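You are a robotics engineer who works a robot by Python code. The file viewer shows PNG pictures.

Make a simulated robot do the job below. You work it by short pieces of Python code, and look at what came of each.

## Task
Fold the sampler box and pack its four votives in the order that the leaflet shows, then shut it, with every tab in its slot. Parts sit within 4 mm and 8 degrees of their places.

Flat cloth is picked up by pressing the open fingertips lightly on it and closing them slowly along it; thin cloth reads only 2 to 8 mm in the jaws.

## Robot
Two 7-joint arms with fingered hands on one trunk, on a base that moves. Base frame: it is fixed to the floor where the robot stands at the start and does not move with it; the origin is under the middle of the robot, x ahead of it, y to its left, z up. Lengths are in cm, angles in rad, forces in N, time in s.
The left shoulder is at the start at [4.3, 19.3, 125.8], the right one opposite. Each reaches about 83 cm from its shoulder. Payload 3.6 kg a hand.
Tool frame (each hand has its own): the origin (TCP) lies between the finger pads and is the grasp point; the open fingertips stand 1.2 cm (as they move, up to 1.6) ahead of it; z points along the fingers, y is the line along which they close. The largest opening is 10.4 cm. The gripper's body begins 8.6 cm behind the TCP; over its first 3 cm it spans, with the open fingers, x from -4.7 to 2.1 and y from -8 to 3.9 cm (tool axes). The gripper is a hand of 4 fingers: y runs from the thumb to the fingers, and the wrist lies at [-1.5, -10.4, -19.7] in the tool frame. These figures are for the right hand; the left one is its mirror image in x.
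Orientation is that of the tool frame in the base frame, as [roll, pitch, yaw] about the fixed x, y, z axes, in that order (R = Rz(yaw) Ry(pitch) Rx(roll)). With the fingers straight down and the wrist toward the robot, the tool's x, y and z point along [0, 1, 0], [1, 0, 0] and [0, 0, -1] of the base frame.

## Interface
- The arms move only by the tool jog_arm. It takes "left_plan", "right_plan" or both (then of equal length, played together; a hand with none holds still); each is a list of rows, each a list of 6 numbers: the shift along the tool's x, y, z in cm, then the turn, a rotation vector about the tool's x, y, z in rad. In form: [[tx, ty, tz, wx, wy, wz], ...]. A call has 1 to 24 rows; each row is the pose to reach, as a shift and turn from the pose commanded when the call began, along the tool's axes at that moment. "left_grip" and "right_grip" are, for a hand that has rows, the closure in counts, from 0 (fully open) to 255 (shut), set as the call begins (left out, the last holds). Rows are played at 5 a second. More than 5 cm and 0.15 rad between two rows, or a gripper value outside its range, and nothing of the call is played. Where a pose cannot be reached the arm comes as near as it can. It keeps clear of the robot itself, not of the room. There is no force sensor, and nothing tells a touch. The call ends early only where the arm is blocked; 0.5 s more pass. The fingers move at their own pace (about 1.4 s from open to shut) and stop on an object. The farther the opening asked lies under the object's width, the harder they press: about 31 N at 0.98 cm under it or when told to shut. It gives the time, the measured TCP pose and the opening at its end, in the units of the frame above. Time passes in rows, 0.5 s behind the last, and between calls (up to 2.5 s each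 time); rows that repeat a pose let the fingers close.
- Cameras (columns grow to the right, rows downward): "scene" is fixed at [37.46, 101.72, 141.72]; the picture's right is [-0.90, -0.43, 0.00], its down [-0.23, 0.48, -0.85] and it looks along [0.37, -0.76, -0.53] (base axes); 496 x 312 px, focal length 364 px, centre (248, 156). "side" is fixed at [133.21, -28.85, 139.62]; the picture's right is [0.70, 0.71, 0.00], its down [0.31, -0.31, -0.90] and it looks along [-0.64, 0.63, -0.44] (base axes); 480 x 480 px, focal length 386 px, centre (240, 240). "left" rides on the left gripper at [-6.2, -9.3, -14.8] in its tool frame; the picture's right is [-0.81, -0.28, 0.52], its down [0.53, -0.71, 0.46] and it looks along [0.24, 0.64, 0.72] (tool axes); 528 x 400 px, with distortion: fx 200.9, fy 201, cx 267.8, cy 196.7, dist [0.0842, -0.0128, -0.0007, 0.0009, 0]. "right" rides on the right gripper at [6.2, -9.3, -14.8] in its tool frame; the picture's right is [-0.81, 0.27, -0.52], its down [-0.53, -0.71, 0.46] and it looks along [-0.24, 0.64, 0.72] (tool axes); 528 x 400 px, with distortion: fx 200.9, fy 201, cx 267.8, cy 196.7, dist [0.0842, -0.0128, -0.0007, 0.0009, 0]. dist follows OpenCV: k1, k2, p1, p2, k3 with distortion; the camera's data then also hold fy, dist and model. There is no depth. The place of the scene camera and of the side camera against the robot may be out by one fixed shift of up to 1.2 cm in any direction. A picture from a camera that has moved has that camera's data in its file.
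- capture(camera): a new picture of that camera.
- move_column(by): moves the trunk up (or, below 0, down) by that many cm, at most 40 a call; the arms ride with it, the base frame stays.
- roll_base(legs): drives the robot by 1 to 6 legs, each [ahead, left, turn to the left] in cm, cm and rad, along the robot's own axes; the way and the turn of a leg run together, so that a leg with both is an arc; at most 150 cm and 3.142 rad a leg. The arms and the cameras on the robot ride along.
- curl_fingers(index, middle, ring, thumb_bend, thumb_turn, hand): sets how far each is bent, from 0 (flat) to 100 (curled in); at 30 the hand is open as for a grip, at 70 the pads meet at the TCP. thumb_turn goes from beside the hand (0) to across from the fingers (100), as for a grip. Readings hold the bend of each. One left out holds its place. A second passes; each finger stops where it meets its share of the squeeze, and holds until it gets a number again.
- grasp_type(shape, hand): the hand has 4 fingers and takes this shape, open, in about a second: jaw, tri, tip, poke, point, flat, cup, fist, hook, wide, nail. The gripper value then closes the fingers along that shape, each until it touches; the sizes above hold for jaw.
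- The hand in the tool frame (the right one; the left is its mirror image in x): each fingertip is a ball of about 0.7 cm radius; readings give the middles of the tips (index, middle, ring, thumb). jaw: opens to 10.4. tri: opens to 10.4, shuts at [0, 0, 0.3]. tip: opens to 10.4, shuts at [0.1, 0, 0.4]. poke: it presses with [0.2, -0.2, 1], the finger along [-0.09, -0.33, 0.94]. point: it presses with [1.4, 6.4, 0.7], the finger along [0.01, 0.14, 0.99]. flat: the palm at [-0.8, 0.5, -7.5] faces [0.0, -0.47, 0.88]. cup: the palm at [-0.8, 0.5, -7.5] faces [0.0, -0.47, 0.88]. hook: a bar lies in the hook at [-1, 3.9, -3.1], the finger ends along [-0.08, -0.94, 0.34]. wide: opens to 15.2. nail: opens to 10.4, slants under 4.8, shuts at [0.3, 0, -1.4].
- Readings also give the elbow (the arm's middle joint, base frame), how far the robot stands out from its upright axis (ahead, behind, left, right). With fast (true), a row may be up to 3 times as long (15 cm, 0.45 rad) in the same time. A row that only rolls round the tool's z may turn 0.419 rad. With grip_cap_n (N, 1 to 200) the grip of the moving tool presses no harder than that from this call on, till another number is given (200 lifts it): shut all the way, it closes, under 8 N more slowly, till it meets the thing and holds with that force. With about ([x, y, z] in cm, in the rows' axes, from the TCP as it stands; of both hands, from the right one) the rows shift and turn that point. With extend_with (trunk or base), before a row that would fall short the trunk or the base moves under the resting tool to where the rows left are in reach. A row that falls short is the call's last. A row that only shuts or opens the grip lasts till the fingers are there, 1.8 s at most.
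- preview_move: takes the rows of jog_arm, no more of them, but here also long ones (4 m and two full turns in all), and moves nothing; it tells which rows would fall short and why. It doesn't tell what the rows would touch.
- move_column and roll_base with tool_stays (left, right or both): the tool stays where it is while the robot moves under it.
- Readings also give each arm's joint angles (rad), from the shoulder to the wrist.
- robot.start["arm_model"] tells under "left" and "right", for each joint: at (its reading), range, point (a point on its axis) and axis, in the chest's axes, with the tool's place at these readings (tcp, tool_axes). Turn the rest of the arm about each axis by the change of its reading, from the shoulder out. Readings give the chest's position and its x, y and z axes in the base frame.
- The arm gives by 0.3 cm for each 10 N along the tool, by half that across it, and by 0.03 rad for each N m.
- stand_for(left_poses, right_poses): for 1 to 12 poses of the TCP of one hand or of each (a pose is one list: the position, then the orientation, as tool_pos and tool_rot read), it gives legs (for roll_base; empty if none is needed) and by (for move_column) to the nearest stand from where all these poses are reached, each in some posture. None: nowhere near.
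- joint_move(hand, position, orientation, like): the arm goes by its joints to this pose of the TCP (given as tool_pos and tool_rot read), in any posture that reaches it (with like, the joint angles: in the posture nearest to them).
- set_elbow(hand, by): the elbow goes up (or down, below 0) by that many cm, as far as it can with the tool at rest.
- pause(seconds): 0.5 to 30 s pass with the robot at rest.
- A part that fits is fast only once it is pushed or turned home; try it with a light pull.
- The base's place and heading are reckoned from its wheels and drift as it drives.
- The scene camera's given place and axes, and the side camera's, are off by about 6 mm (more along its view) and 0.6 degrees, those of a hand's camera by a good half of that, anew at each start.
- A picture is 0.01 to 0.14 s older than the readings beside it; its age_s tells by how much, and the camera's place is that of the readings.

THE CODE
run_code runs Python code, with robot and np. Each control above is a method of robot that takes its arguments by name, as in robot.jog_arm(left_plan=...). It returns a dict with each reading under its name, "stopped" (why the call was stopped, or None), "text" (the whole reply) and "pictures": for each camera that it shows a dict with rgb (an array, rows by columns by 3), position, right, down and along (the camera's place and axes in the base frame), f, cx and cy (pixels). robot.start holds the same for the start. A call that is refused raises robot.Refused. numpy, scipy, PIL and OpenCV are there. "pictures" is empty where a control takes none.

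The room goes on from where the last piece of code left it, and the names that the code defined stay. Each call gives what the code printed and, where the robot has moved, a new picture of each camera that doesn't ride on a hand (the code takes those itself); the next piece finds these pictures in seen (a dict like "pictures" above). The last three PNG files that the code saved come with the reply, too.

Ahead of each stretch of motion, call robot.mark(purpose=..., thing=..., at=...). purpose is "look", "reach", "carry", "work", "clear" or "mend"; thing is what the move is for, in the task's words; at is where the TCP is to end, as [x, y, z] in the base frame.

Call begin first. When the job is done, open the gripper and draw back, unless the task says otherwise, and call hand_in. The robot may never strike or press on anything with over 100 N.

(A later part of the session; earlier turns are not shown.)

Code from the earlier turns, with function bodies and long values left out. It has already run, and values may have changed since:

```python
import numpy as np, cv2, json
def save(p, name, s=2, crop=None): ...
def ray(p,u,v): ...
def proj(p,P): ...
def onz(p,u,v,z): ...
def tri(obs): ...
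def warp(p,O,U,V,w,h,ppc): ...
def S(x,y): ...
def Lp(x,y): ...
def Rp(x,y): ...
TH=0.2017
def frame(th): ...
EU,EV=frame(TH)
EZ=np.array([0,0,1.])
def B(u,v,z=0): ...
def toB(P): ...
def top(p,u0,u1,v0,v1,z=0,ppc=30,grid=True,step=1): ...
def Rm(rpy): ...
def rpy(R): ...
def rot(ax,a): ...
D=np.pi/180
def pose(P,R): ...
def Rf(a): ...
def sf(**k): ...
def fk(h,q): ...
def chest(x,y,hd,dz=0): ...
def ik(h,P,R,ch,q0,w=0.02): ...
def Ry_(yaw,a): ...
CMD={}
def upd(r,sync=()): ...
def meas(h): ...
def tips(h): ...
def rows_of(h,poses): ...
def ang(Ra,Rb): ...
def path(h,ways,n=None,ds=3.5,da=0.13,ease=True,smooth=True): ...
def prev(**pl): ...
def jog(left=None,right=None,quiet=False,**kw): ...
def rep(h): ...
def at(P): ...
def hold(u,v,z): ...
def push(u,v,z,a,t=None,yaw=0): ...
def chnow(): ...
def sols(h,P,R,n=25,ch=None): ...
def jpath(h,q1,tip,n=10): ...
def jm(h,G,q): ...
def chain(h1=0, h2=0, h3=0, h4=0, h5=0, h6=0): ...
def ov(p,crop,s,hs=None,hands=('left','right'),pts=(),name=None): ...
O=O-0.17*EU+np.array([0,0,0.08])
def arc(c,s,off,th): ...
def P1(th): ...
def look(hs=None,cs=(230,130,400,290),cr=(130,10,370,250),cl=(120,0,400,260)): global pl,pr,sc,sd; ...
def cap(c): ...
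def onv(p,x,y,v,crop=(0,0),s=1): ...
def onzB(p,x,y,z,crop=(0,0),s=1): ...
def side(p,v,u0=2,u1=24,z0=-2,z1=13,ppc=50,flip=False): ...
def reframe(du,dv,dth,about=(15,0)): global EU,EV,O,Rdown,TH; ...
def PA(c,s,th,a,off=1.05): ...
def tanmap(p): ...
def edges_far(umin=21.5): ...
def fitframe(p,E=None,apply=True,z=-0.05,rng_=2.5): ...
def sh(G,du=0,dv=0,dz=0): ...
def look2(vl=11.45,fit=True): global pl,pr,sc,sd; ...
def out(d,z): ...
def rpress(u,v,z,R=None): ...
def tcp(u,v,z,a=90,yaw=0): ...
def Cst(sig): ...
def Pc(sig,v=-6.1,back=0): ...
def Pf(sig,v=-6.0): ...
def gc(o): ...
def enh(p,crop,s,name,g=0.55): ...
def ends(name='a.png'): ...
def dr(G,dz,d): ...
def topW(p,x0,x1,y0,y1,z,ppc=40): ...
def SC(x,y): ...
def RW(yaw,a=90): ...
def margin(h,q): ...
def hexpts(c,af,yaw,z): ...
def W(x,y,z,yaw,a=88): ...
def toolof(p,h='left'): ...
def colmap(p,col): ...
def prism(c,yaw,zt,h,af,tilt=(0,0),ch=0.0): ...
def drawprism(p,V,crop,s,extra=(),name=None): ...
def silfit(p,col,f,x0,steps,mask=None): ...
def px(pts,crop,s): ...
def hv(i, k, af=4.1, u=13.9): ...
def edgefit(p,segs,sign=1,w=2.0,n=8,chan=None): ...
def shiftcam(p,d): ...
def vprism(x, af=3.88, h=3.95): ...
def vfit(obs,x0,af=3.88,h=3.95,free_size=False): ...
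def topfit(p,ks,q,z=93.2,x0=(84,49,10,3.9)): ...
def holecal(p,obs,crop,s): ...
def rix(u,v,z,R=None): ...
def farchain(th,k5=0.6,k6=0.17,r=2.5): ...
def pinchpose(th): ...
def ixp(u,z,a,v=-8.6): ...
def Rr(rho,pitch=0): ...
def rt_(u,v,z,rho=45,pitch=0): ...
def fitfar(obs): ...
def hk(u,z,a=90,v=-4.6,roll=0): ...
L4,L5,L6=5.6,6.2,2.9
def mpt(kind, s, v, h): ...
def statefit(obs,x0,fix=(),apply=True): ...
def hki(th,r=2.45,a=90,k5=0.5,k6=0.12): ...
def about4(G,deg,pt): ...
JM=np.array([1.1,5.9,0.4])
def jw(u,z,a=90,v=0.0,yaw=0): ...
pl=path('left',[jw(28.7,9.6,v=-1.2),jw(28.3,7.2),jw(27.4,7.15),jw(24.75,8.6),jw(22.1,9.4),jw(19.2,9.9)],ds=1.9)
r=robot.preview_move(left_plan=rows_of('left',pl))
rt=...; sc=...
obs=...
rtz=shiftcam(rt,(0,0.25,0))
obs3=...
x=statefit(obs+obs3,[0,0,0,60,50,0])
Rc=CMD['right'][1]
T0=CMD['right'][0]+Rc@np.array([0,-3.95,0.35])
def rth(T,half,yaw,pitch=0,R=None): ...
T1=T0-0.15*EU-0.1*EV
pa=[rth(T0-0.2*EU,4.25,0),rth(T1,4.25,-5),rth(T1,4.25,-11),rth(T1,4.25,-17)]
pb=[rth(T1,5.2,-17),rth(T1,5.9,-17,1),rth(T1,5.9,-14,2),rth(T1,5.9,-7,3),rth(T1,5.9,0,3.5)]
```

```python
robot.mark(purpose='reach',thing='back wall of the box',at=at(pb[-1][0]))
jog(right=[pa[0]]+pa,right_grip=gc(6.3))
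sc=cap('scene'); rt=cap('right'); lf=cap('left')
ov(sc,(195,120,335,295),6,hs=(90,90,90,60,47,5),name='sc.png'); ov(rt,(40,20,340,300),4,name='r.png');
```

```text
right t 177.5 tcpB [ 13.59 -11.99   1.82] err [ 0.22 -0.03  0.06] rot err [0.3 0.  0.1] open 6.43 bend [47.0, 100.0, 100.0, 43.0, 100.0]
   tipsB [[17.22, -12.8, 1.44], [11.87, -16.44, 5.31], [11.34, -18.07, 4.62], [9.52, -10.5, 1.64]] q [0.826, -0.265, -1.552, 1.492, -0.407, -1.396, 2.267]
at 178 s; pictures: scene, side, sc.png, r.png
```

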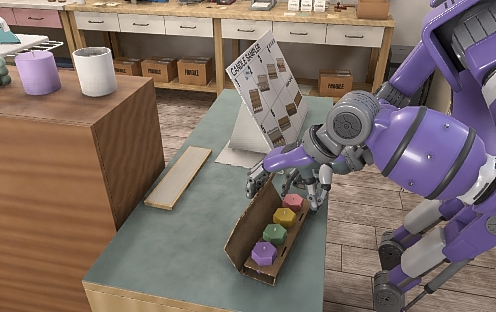

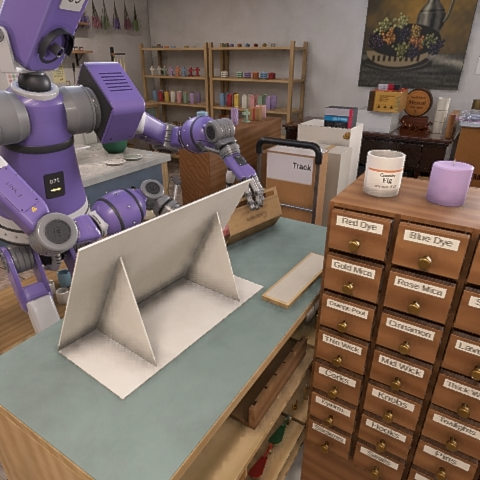

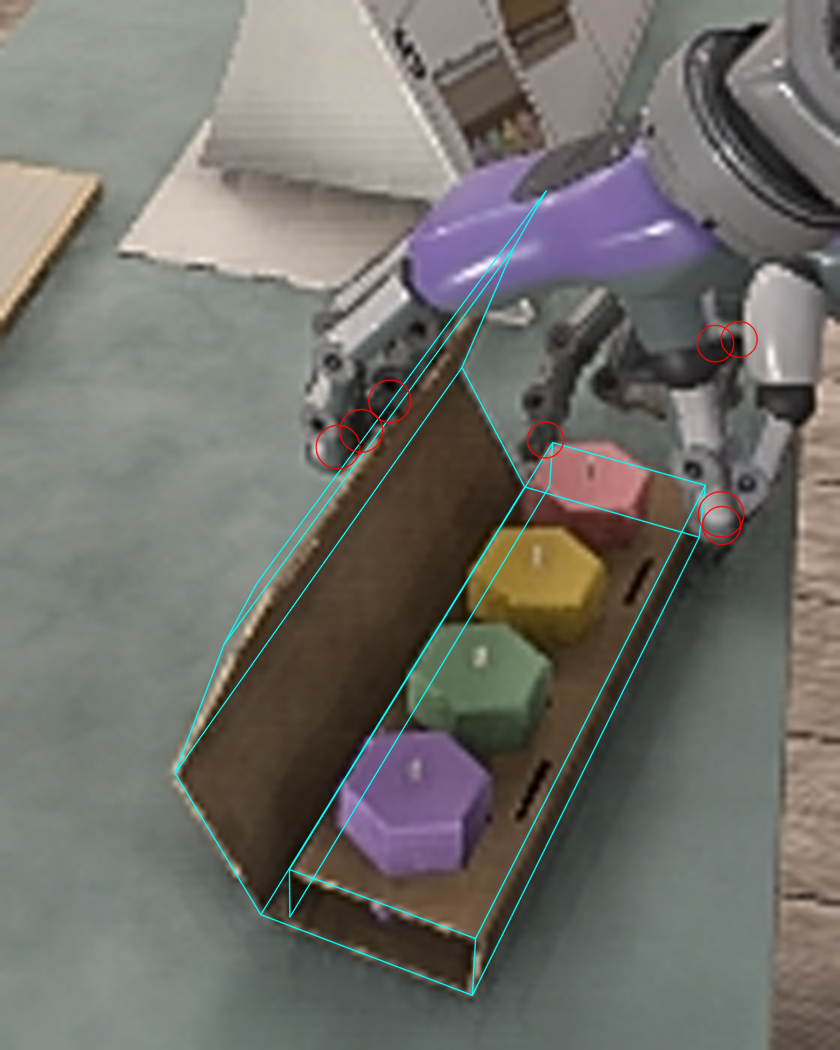

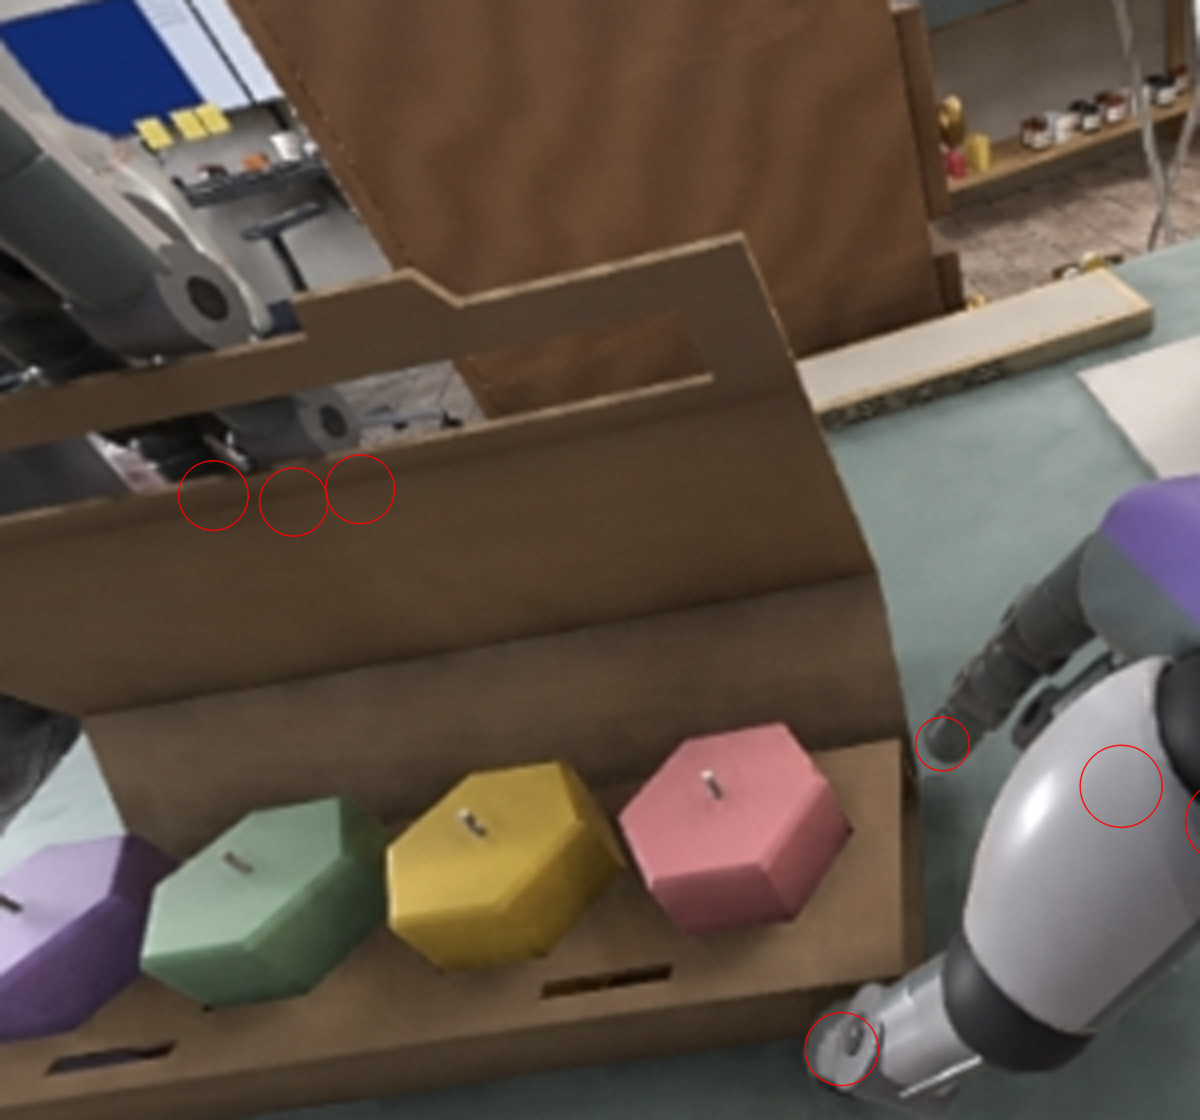

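```python
T1=T1-0.15*EU
pb=[rth(T1,5.1,-17),rth(T1,5.9,-17,1),rth(T1,5.9,-14,2),rth(T1,5.9,-7,3),rth(T1,5.9,0.5,3.5)]
robot.mark(purpose='reach',thing='back wall of the box',at=at(pb[-1][0]))
jog(right=pb,right_grip=0)
sc=cap('scene'); rt=cap('right'); lf=cap('left')
ov(sc,(195,120,335,295),6,hs=(90,90,90,60,47,5),name='sc.png'); ov(rt,(40,20,340,300),4,name='r.png');
pl=path('left',[jw(16.2,10.5),jw(13.0,9.7),jw(11.2,8.1),jw(10.6,6.9)],ds=1.8); prev(left=pl)
```

```text
right t 180.2 tcpB [ 15.27 -10.65   2.29] err [0.16 0.06 0.17] rot err [-0.1 -0.1 -0.3] open 8.92 bend [32.0, 93.0, 95.0, 35.0, 97.0]
   tipsB [[21.07, -10.52, 2.58], [14.6, -14.54, 4.88], [14.45, -16.43, 4.38], [9.38, -10.63, 1.84]] q [0.965, -0.175, -1.548, 1.515, -0.23, -1.117, 2.086]
every row is in reach
left fingertips at the last pose, as now bent (base frame): [[51.7, 48.3, 95.1], [51.8, 50.0, 95.0], [51.9, 51.6, 95.4], [39.9, 48.8, 95.3]]
at 182 s; pictures: scene, side, sc.png, r.png
```

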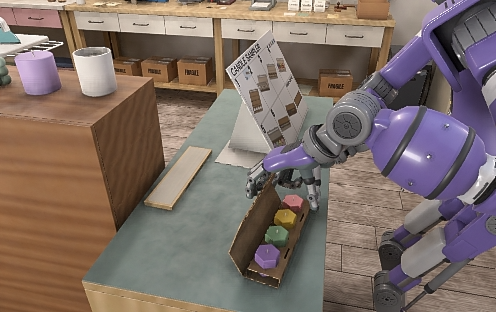

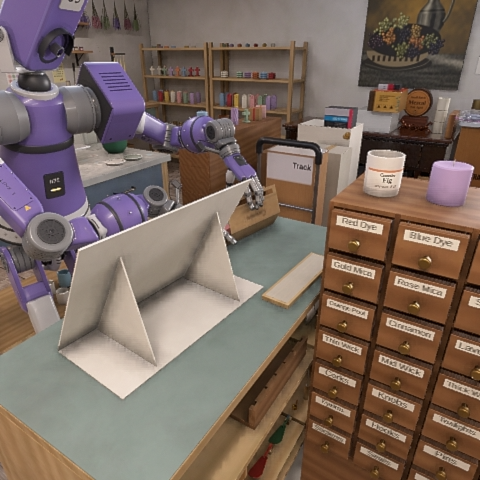

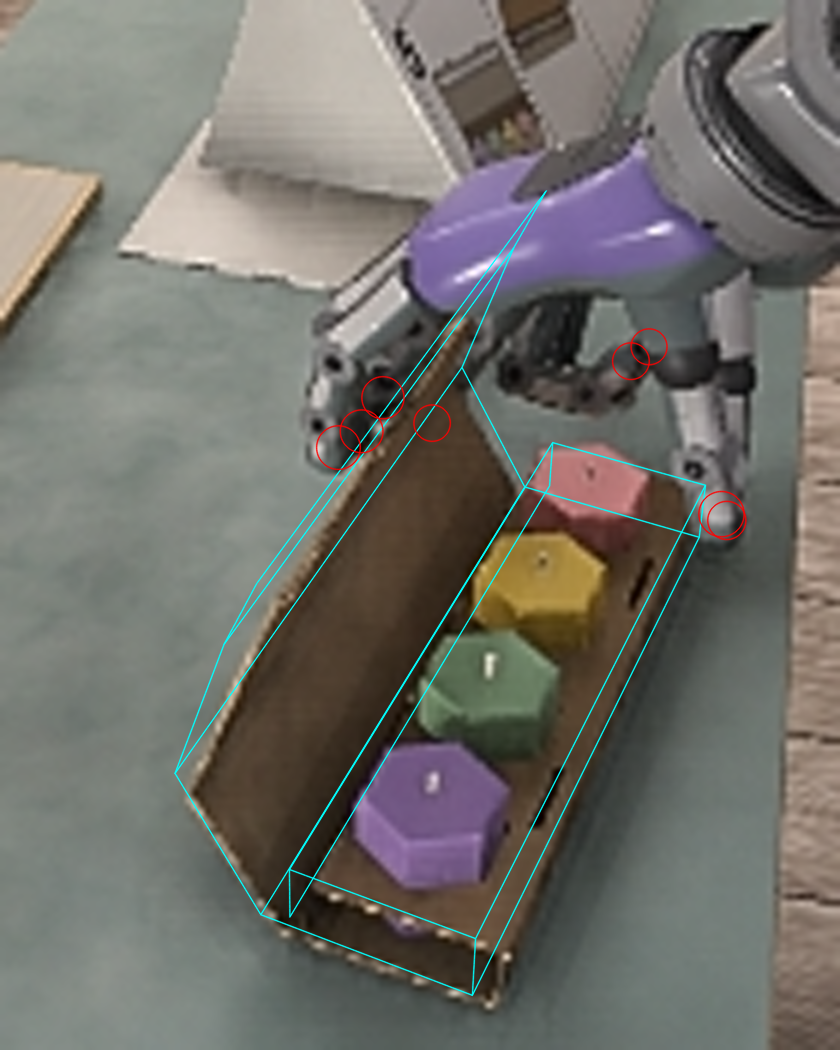

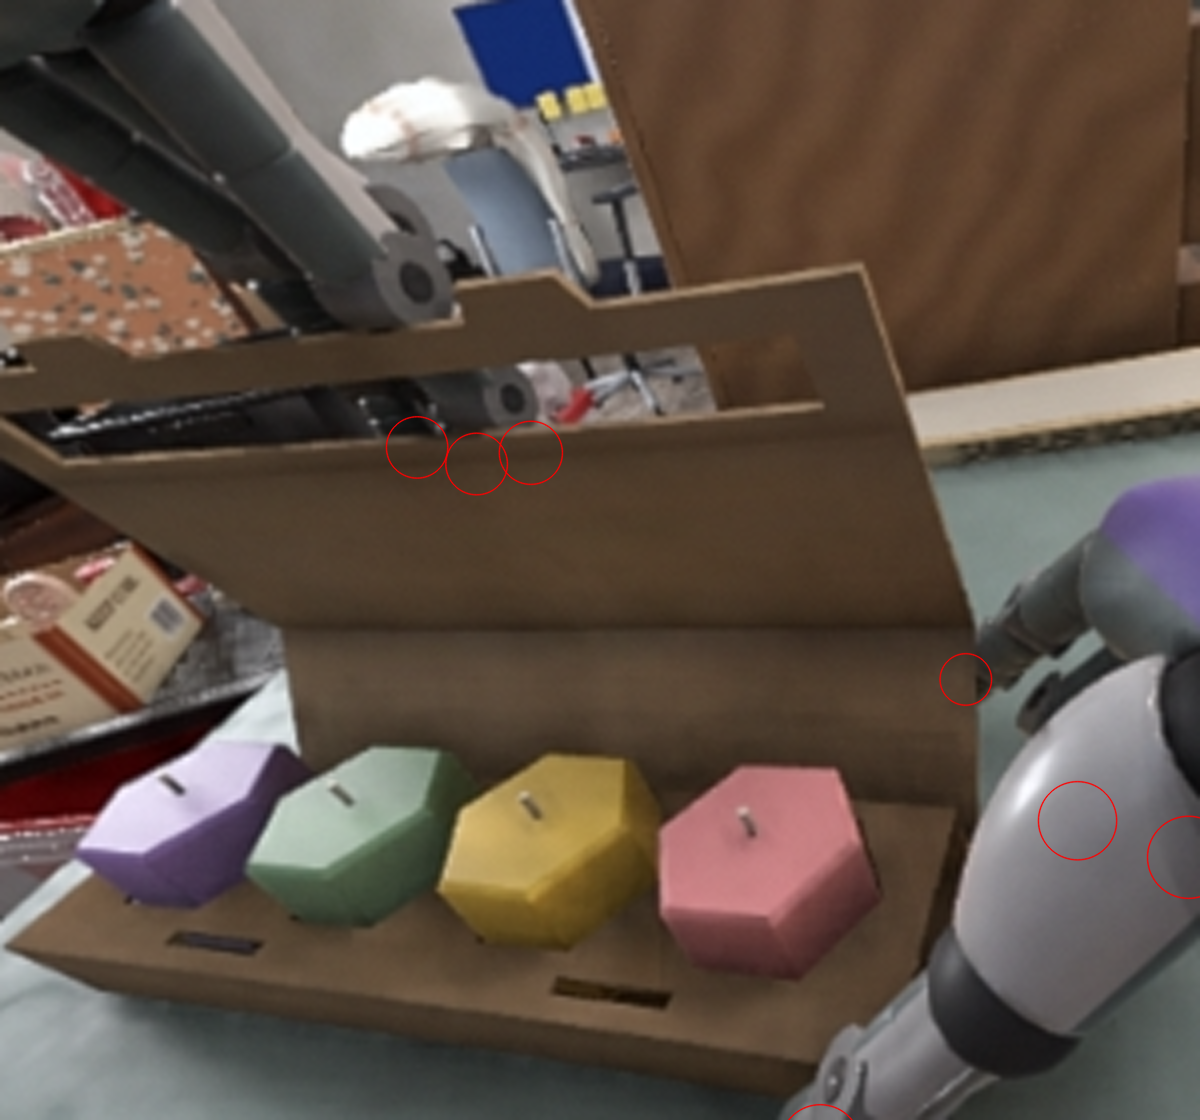

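```python
obs=[(sc,(195,120),6,[(('t',(10.28,2.47),11.45),(506,955)),(('t',(16.5,2.47),11.45),(315,888)),(('t',(11.0,2.47),5.4),(548,797)),(('t',(11.0,2.47),-5.4),(642,584)),
   ((5,0,11.45),(190,797)),((4,0,11.45),(280,930))])]
rtz=shiftcam(rt,(0,0.25,0))
obs3=[(rtz,(40,20),4,[((5,0,-11.45),(973,627)),((5,0,11.45),(283,625)),((6,2.9,-11.45),(862,264)),((6,0.35,-9.9),(823,405)),(('t',(10.28,2.47),11.45),(5,945)),(('t',(11.0,2.47),5.4),(213,942)),(('t',(11.0,2.47),-5.4),(612,993))])]
x=statefit(obs+obs3,[0,0,0,60,50,0])
rep('left'); rep('right'); print(O,TH)
def Rr(rho,pitch=0):
    R0=np.stack([EV,EU,-EZ],1); return rot(-EV,pitch*D)@rot(EU,rho*D)@R0
def rp2(T,I,rho=45):
    # right pose from thumb and index centres (u,v,z); returns pose and opening
    T=np.array(T,float); I=np.array(I,float); d=I-T; R=Rr(rho,np.arctan2(d[2],d[0])/D); M=(T+I)/2
    return (B(*M)-R@np.array([0,-0.3,0.35]),R),np.linalg.norm(d)-1.45
GRc,o=rp2((9.55,-10.35,1.65),(17.35,-10.35,2.3)); print(o,toB(GRc[0]))
pr=path('right',[GRc],n=4)
pl=path('left',[jw(16.4,10.7),jw(13.2,10.2),jw(11.5,8.9)],ds=1.6)
print(len(pl)); prev(left=pl,right=pr+[pr[-1]]*(len(pl)-len(pr)))
```

```text
[-0.3   0.24  2.28 58.74 46.67  5.84] [-0.1 -0.3 -1.4 -0.2 -0.3  0.4 -0.   0.  -0.7 -0.7 -0.5  0.3  0.  -0.5
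 -0.6  0.4 -0.4 -0.1  0.9  0.3 -0.4  0.6  0.7  0.5 -0.2  0.5]
left t 180.2 tcpB [13.68 -1.23 10.43] err [-0.2   0.09  0.13] rot err [0.  0.  0.1] open 9.88 bend [28.0, 30.0, 30.0, 34.0, 97.0]
   tipsB [[19.62, -2.26, 10.24], [19.69, -0.55, 10.03], [19.86, 1.02, 10.44], [7.79, -0.81, 10.19]] q [-0.408, 0.932, 0.822, 2.215, 1.138, -1.183, 0.073]
right t 180.2 tcpB [ 15.14 -10.96   2.29] err [0.17 0.05 0.17] rot err [-0.1 -0.1 -0.3] open 8.92 bend [32.0, 93.0, 95.0, 35.0, 97.0]
   tipsB [[20.94, -11.06, 2.58], [14.31, -14.82, 4.88], [14.09, -16.7, 4.38], [9.25, -10.7, 1.84]] q [0.965, -0.175, -1.548, 1.515, -0.23, -1.117, 2.086]
[41.   49.51 87.98] 0.04743168741489439
6.377036476214992 [ 13.73 -10.6    2.25]
7
every row is in reach
left fingertips at the last pose, as now bent (base frame): [[52.4, 48.5, 97.2], [52.4, 50.2, 97.0], [52.4, 51.8, 97.4], [40.7, 48.5, 97.3]]
right fingertips at the last pose, as now bent (base frame): [[60.2, 40.2, 90.3], [54.9, 35.6, 92.9], [54.7, 33.9, 92.4], [49.6, 39.5, 89.7]]
at 184 s; pictures: scene, side
```

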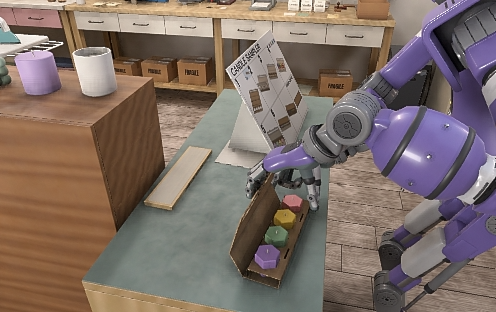

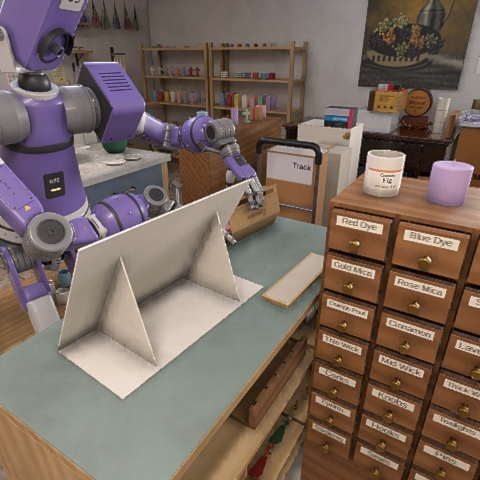

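```python
G=CMD['right']
pr=[(G[0]+0.5*EV-0.2*EU,G[1])]+[((G[0]+0.5*EV)*(1-s)+GRc[0]*s,GRc[1]) for s in(0.45,0.8,1.0)]
robot.mark(purpose='work',thing='back wall of the box',at=at(GRc[0]))
jog(left=pl,right=pr,right_grip=255,grip_cap_n=14)
sc=cap('scene'); rt=cap('right'); lf=cap('left')
ov(sc,(215,130,345,300),6,hs=(90,90,90,111,35,5),name='sc.png'); ov(rt,(0,60,340,360),3,name='r.png'); ov(lf,(150,120,430,380),4,name='l.png');
```

```text
left t 186.0 tcpB [ 5.56 -1.    9.44] err [-0.04  0.1   0.14] rot err [ 0.1 -0.1 -0.2] open 9.59 bend [31.0, 30.0, 30.0, 34.0, 97.0]
   tipsB [[11.31, -1.69, 9.21], [11.51, 0.08, 9.05], [11.58, 1.66, 9.46], [-0.34, -0.98, 9.19]] q [-0.576, 0.635, 1.023, 2.372, 1.157, -1.225, -0.058]
right t 186.0 tcpB [ 14.01 -10.52   2.32] err [0.28 0.07 0.07] rot err [-0.1 -0.2 -0.2] open 5.94 bend [47.0, 100.0, 100.0, 47.0, 100.0]
   tipsB [[17.57, -10.29, 2.34], [13.37, -15.28, 5.88], [13.32, -17.01, 5.21], [10.27, -10.23, 1.89]] q [0.974, -0.173, -1.581, 1.532, -0.241, -1.107, 2.086]
at 186 s; pictures: scene, side, sc.png, r.png, l.png
```

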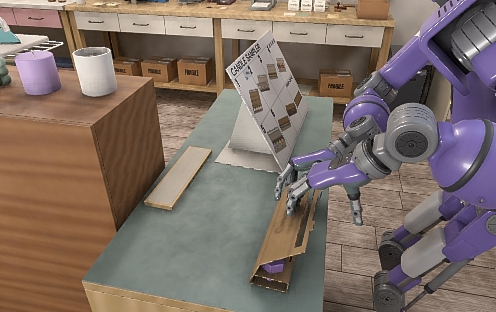

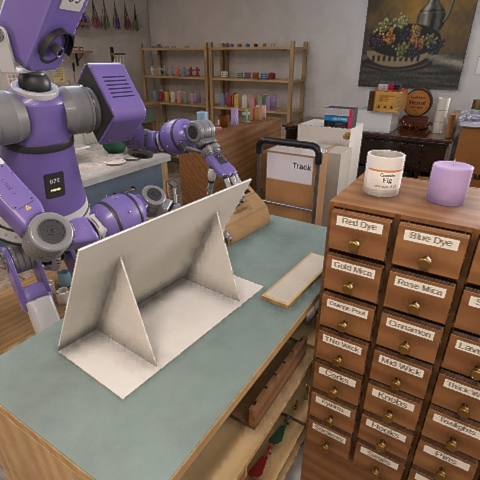

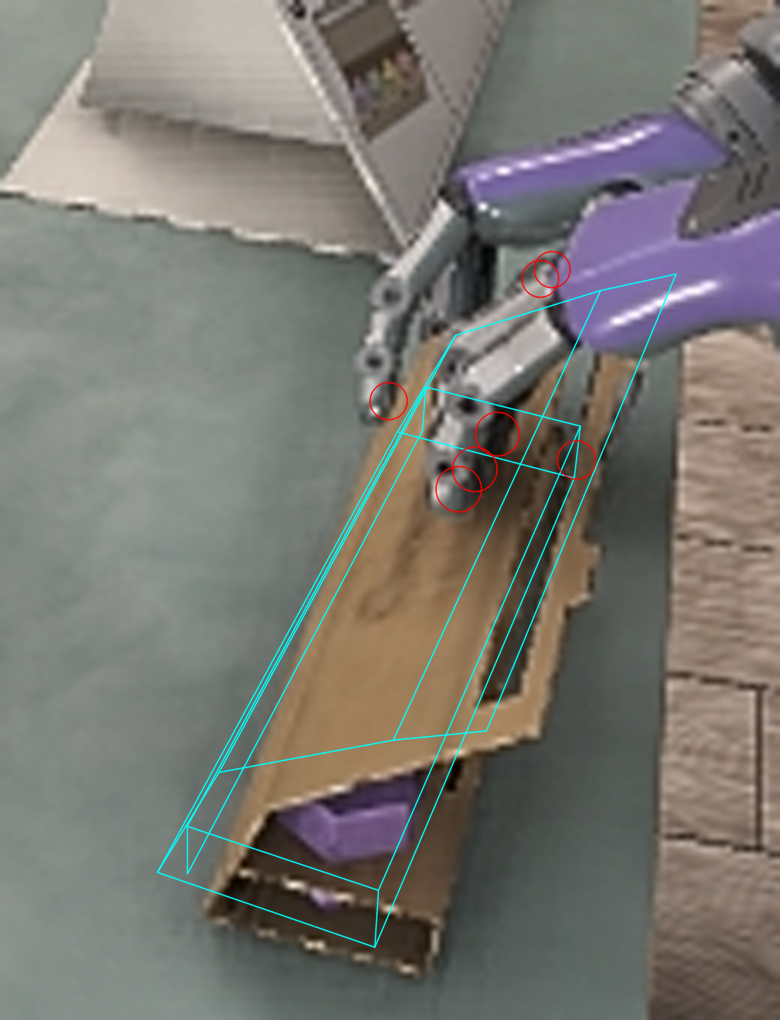

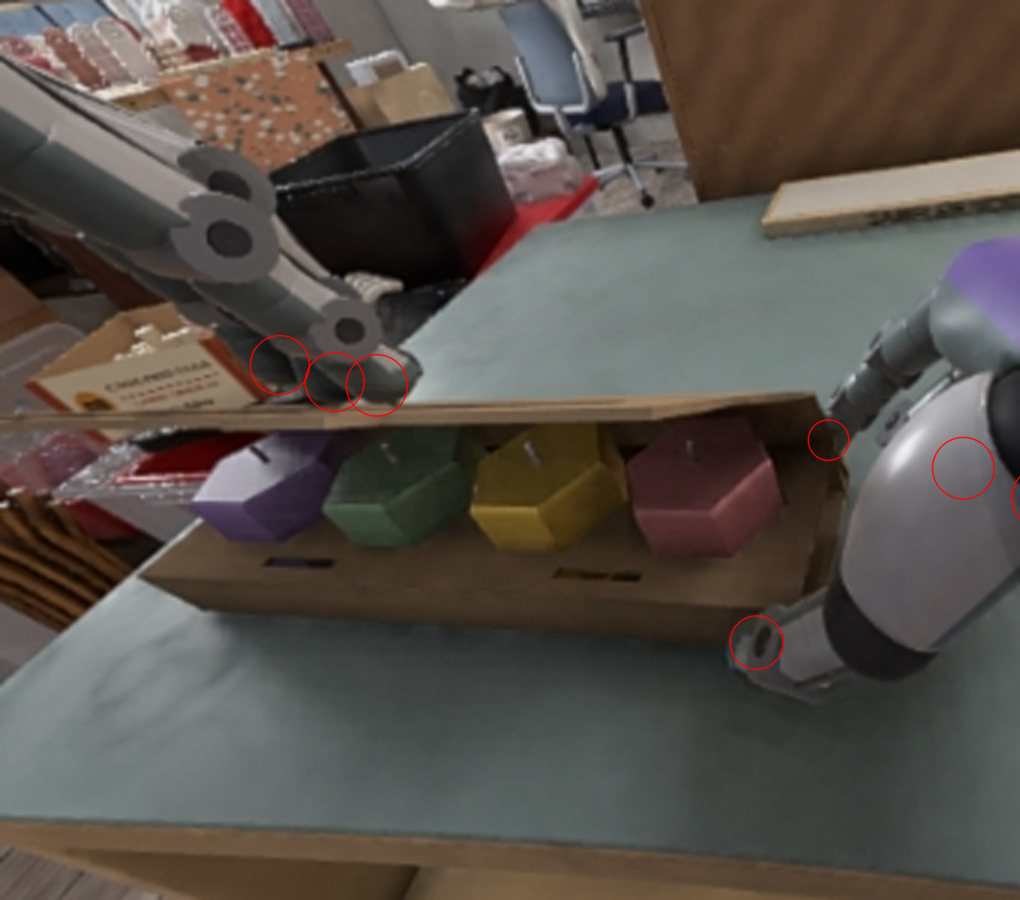

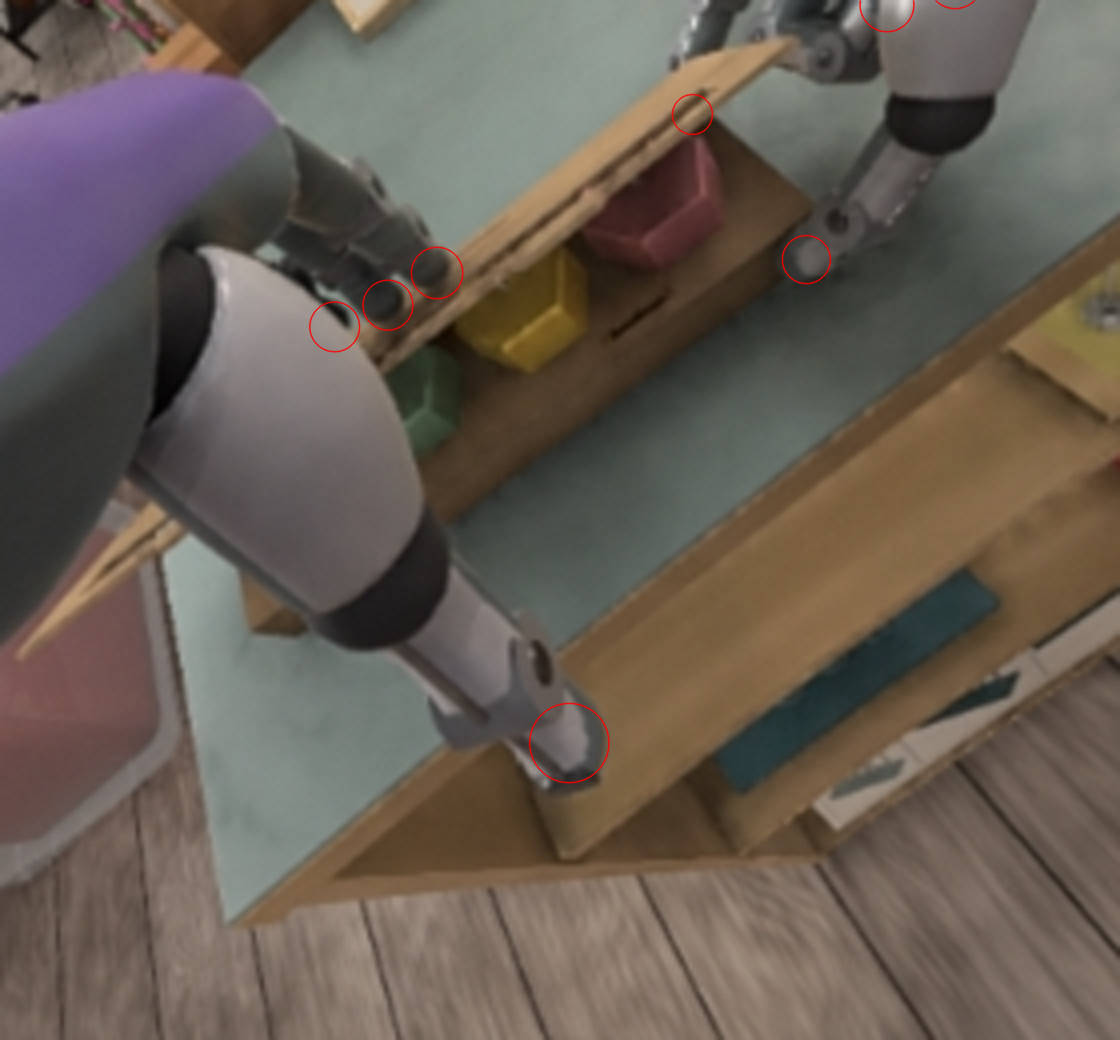

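```python
sc=cap('scene'); rt=cap('right'); lf=cap('left')
enh(sc,(235,215,330,300),11,'sc.png',0.8); enh(rt,(30,160,300,290),4,'r.png',0.8)
```

```text
at 189 s; pictures: sc.png, r.png
```

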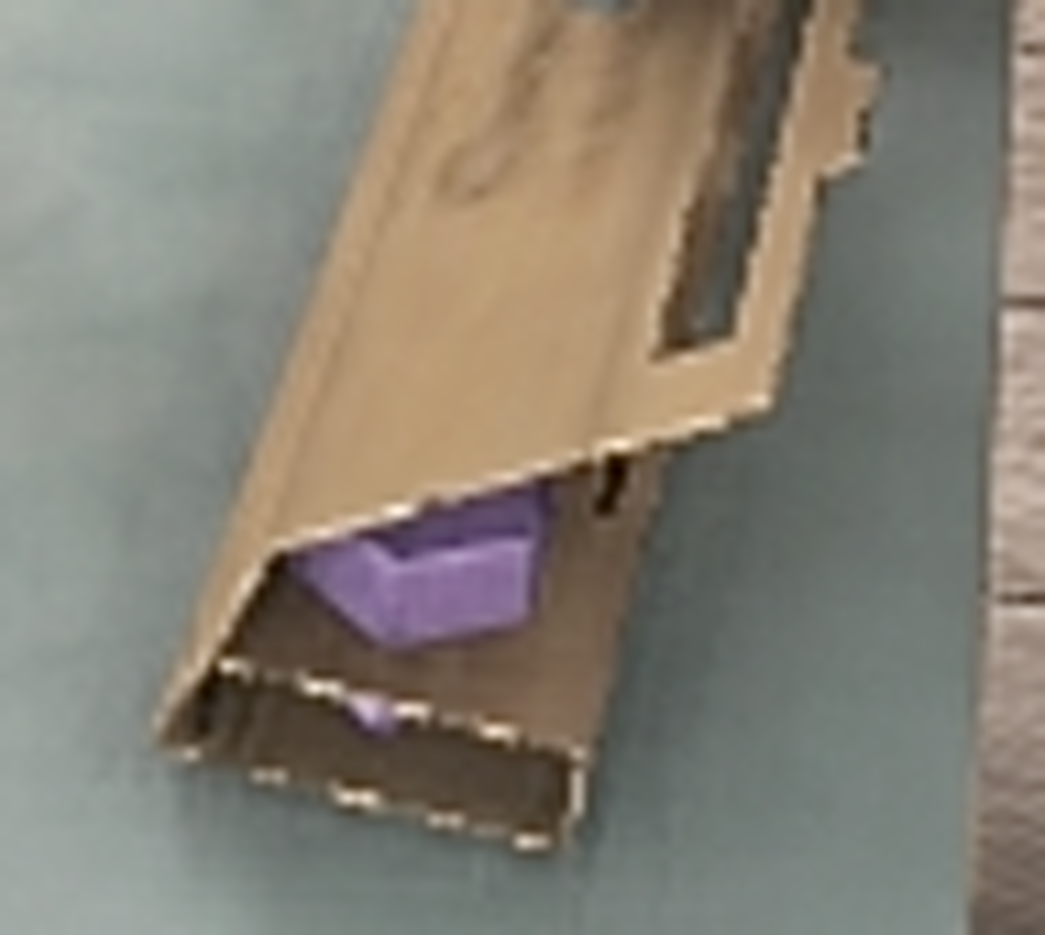

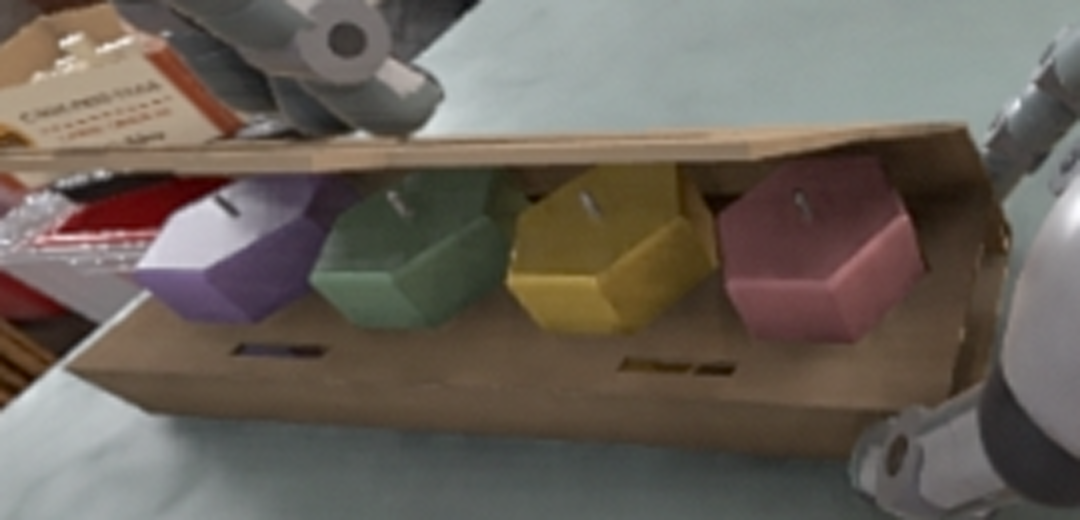

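```python
obs=[(sc,(235,215),11,[(('t',(10.28,2.47),11.45),(585,750)),(('t',(16.5,2.47),11.45),(220,662)),((4,0,11.45),(160,738)),((5,0,11.45),(275,553)),((6,2.9,11.45),(772,402)),((6,0.35,9.9),(652,362)),((6,2.05,9.9),(735,340))])]
rtz=shiftcam(rt,(0,0.25,0))
obs3=[(rtz,(30,160),4,[((5,0,-11.45),(965,126)),((6,2.9,-11.45),(750,152)),(('t',(10.28,2.47),11.45),(65,368)),(('t',(11.0,2.47),5.4),(281,350)),(('t',(11.0,2.47),-5.4),(677,367))])]
statefit(obs,[0,0,0,111,32,0],fix=(2,),apply=False); statefit(obs3,[0,0,0,111,32,0],fix=(5,),apply=False)
x=statefit(obs+obs3,[0,0,0,111,32,0])
print([np.round(mpt(k,s,0,x[3:6]),2) for k,s in((5,0),(6,0),(6,2.9),(6,3.5))])
rep('left'); rep('right'); print(O,TH)
for q in((323,300),(328,190)): print(q,toB(onz(sc,q[0],q[1],87.81)))
ov(sc,(215,130,345,300),6,hs=(90,90,90,*x[3:6]),name='sc.png'); ov(rtz,(0,60,340,360),3,hs=(90,90,90,*x[3:6]),name='r.png');
```

```text
[ -1.92   0.53   0.   112.79  25.12   4.81] [ 0.8  1.6  0.  -1.8  0.2 -1.2  1.5 -0.5 -1.5  0.6 -0.9  0.7  0.1  0.6]
[ -0.56   0.9    5.56 107.78  34.68   0.  ] [-1.5  0.5  1.  -0.  -0.1 -0.8  0.4 -0.1 -0.6  0.9]
[ -0.6    0.84   6.23 110.87  31.22  -2.47] [ 0.4  1.  -1.5  0.5 -1.5  1.6 -0.8  0.8 -1.6 -0.2 -1.8  1.2 -0.9  0.1
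 -1.3  2.7  2.4  0.4 -1.2  0.8  0.2  0.9  0.4  0.7]
[array([15.5 ,  0.  ,  5.23]), array([10.61,  0.  ,  9.04]), array([ 8.4 ,  0.  , 10.92]), array([ 7.95,  0.  , 11.31])]
left t 186.0 tcpB [ 6.   -1.03  9.44] err [-0.03  0.1   0.14] rot err [ 0.1 -0.1 -0.2] open 9.59 bend [31.0, 30.0, 30.0, 34.0, 97.0]
   tipsB [[11.64, -2.34, 9.21], [12.04, -0.6, 9.05], [12.28, 0.96, 9.46], [0.14, -0.37, 9.19]] q [-0.576, 0.635, 1.023, 2.372, 1.157, -1.225, -0.058]
right t 186.0 tcpB [ 13.37 -11.42   2.32] err [0.29 0.04 0.07] rot err [-0.1 -0.2 -0.2] open 5.94 bend [47.0, 100.0, 100.0, 47.0, 100.0]
   tipsB [[16.94, -11.57, 2.34], [12.22, -16.08, 5.88], [11.98, -17.79, 5.21], [9.69, -10.72, 1.89]] q [0.974, -0.173, -1.581, 1.532, -0.241, -1.107, 2.086]
[40.51 48.86 87.98] 0.15624170512269003
(323, 300) [ 4.17 10.93 -0.17]
(328, 190) [  6.71 -20.52  -0.17]
at 189 s; pictures: sc.png, r.png
```

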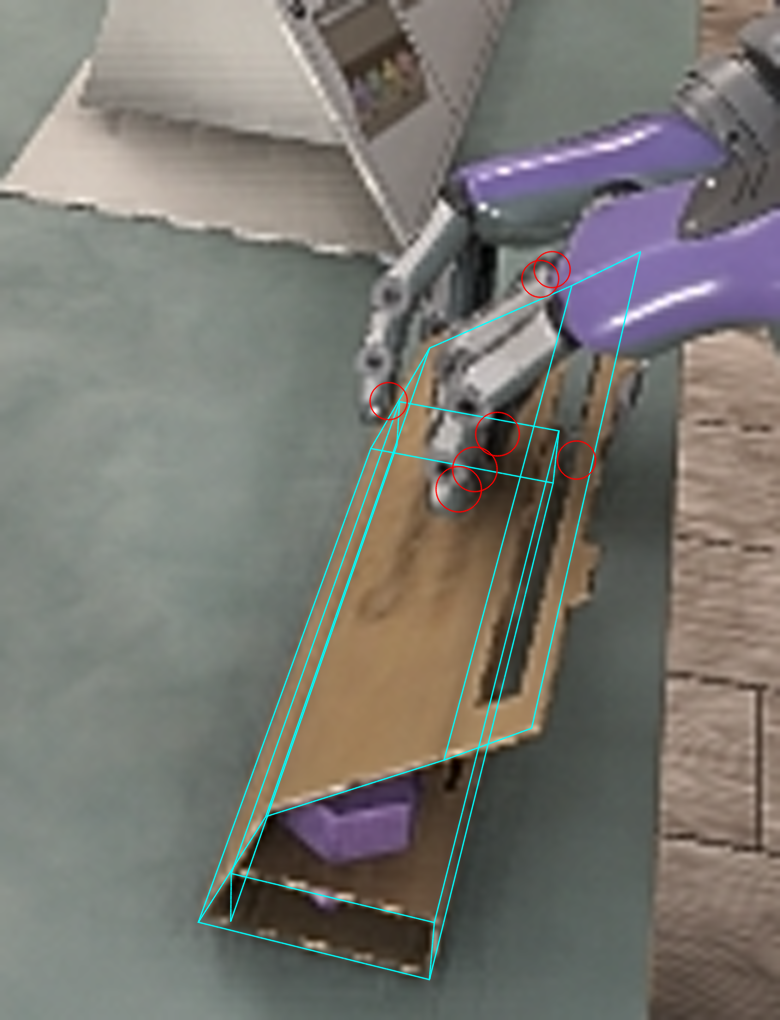

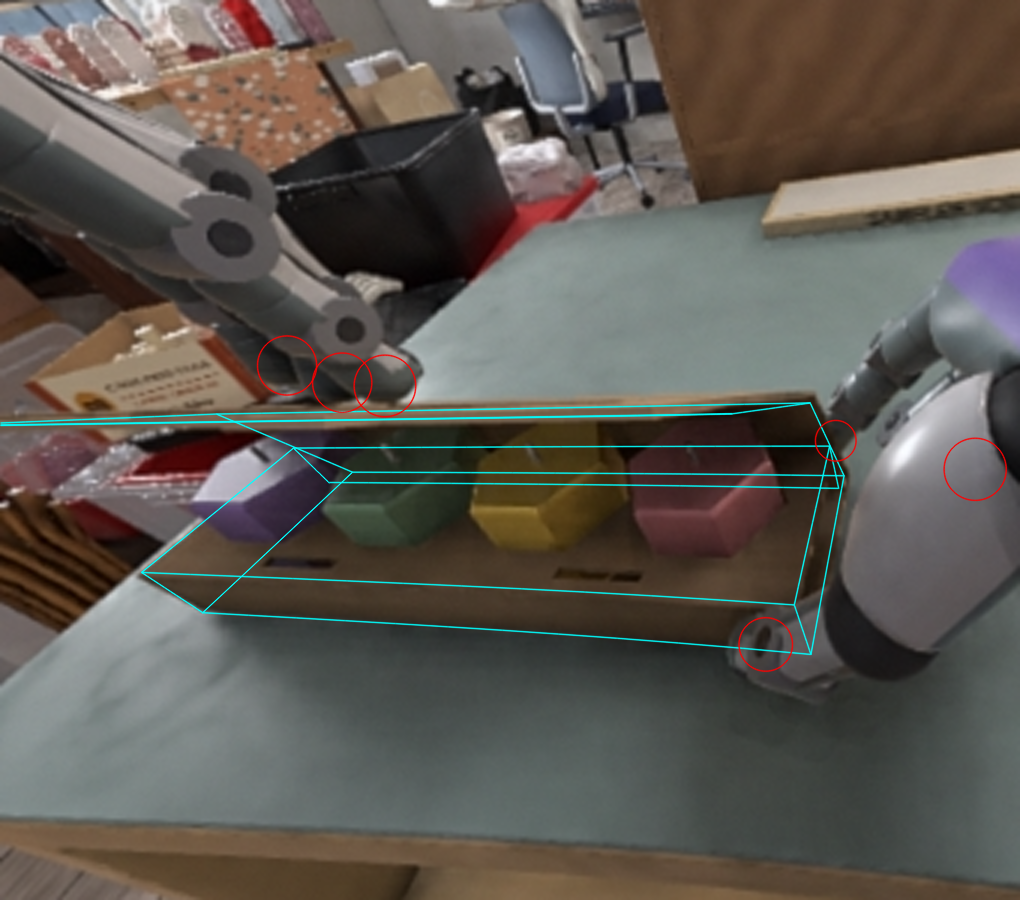

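```python
reframe(0,-0.1,-0.9*D,about=(13.5,8))
G=CMD['left']; P=toB(G[0]+G[1]@JM); print(P)
def lidpt(phi,r=4.95,off=1.05,h4=111):
    H=np.array([17.5+L4*np.cos(h4*D),L4*np.sin(h4*D)]); d=np.array([np.cos(phi*D),np.sin(phi*D)]); n=np.array([d[1],-d[0]]); return H+r*d+off*n
def lmid(u,z,v=None):
    G=CMD['left']; P=toB(G[0]+G[1]@JM); return sh(G,u-P[0],0 if v is None else v-P[1],z-P[2])
pl=[lmid(*(lidpt(f,off=o)+[0,-0.15])) for f,o in((149,0.95),(157,1.0),(165,1.05),(170,1.1))]
print([np.round(toB(g[0]+g[1]@JM),2).tolist() for g in pl])
robot.mark(purpose='work',thing='lid of the box',at=at(pl[-1][0]))
jog(left=pl); rep('right')
sc=cap('scene'); rt=cap('right'); lf=cap('left')
ov(sc,(235,150,335,300),7,hs=(90,90,90,111,59,3),name='sc.png'); ov(rt,(30,130,330,320),4,hs=(90,90,90,111,59,3),name='r.png'); ov(lf,(180,100,420,330),5,hs=(90,90,90,111,59,3),name='l.png');
```

```text
[12.15 -0.6   8.9 ]
[[11.74, -0.6, 8.44], [11.33, -0.6, 7.93], [10.98, -0.6, 7.37], [10.81, -0.6, 7.02]]
left t 189.9 tcpB [ 5.   -0.83  7.7 ] err [0.16 0.32 0.28] rot err [ 0.1 -0.2 -0.2] open 9.62 bend [31.0, 29.0, 30.0, 34.0, 97.0]
   tipsB [[10.76, -1.97, 7.52], [11.16, -0.33, 7.33], [11.24, 1.26, 7.74], [-0.88, -0.26, 7.44]] q [-0.602, 0.567, 1.0, 2.37, 1.141, -1.18, -0.122]
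right t 189.9 tcpB [ 13.66 -11.32   2.3 ] err [0.27 0.04 0.05] rot err [-0.1 -0.3 -0.2] open 5.89 bend [47.0, 100.0, 100.0, 47.0, 100.0]
   tipsB [[17.23, -11.42, 2.32], [12.58, -16.0, 5.86], [12.37, -17.72, 5.18], [9.92, -10.75, 1.67]] q [0.972, -0.173, -1.583, 1.532, -0.241, -1.107, 2.086]
at 190 s; pictures: scene, side, sc.png, r.png, l.png
```

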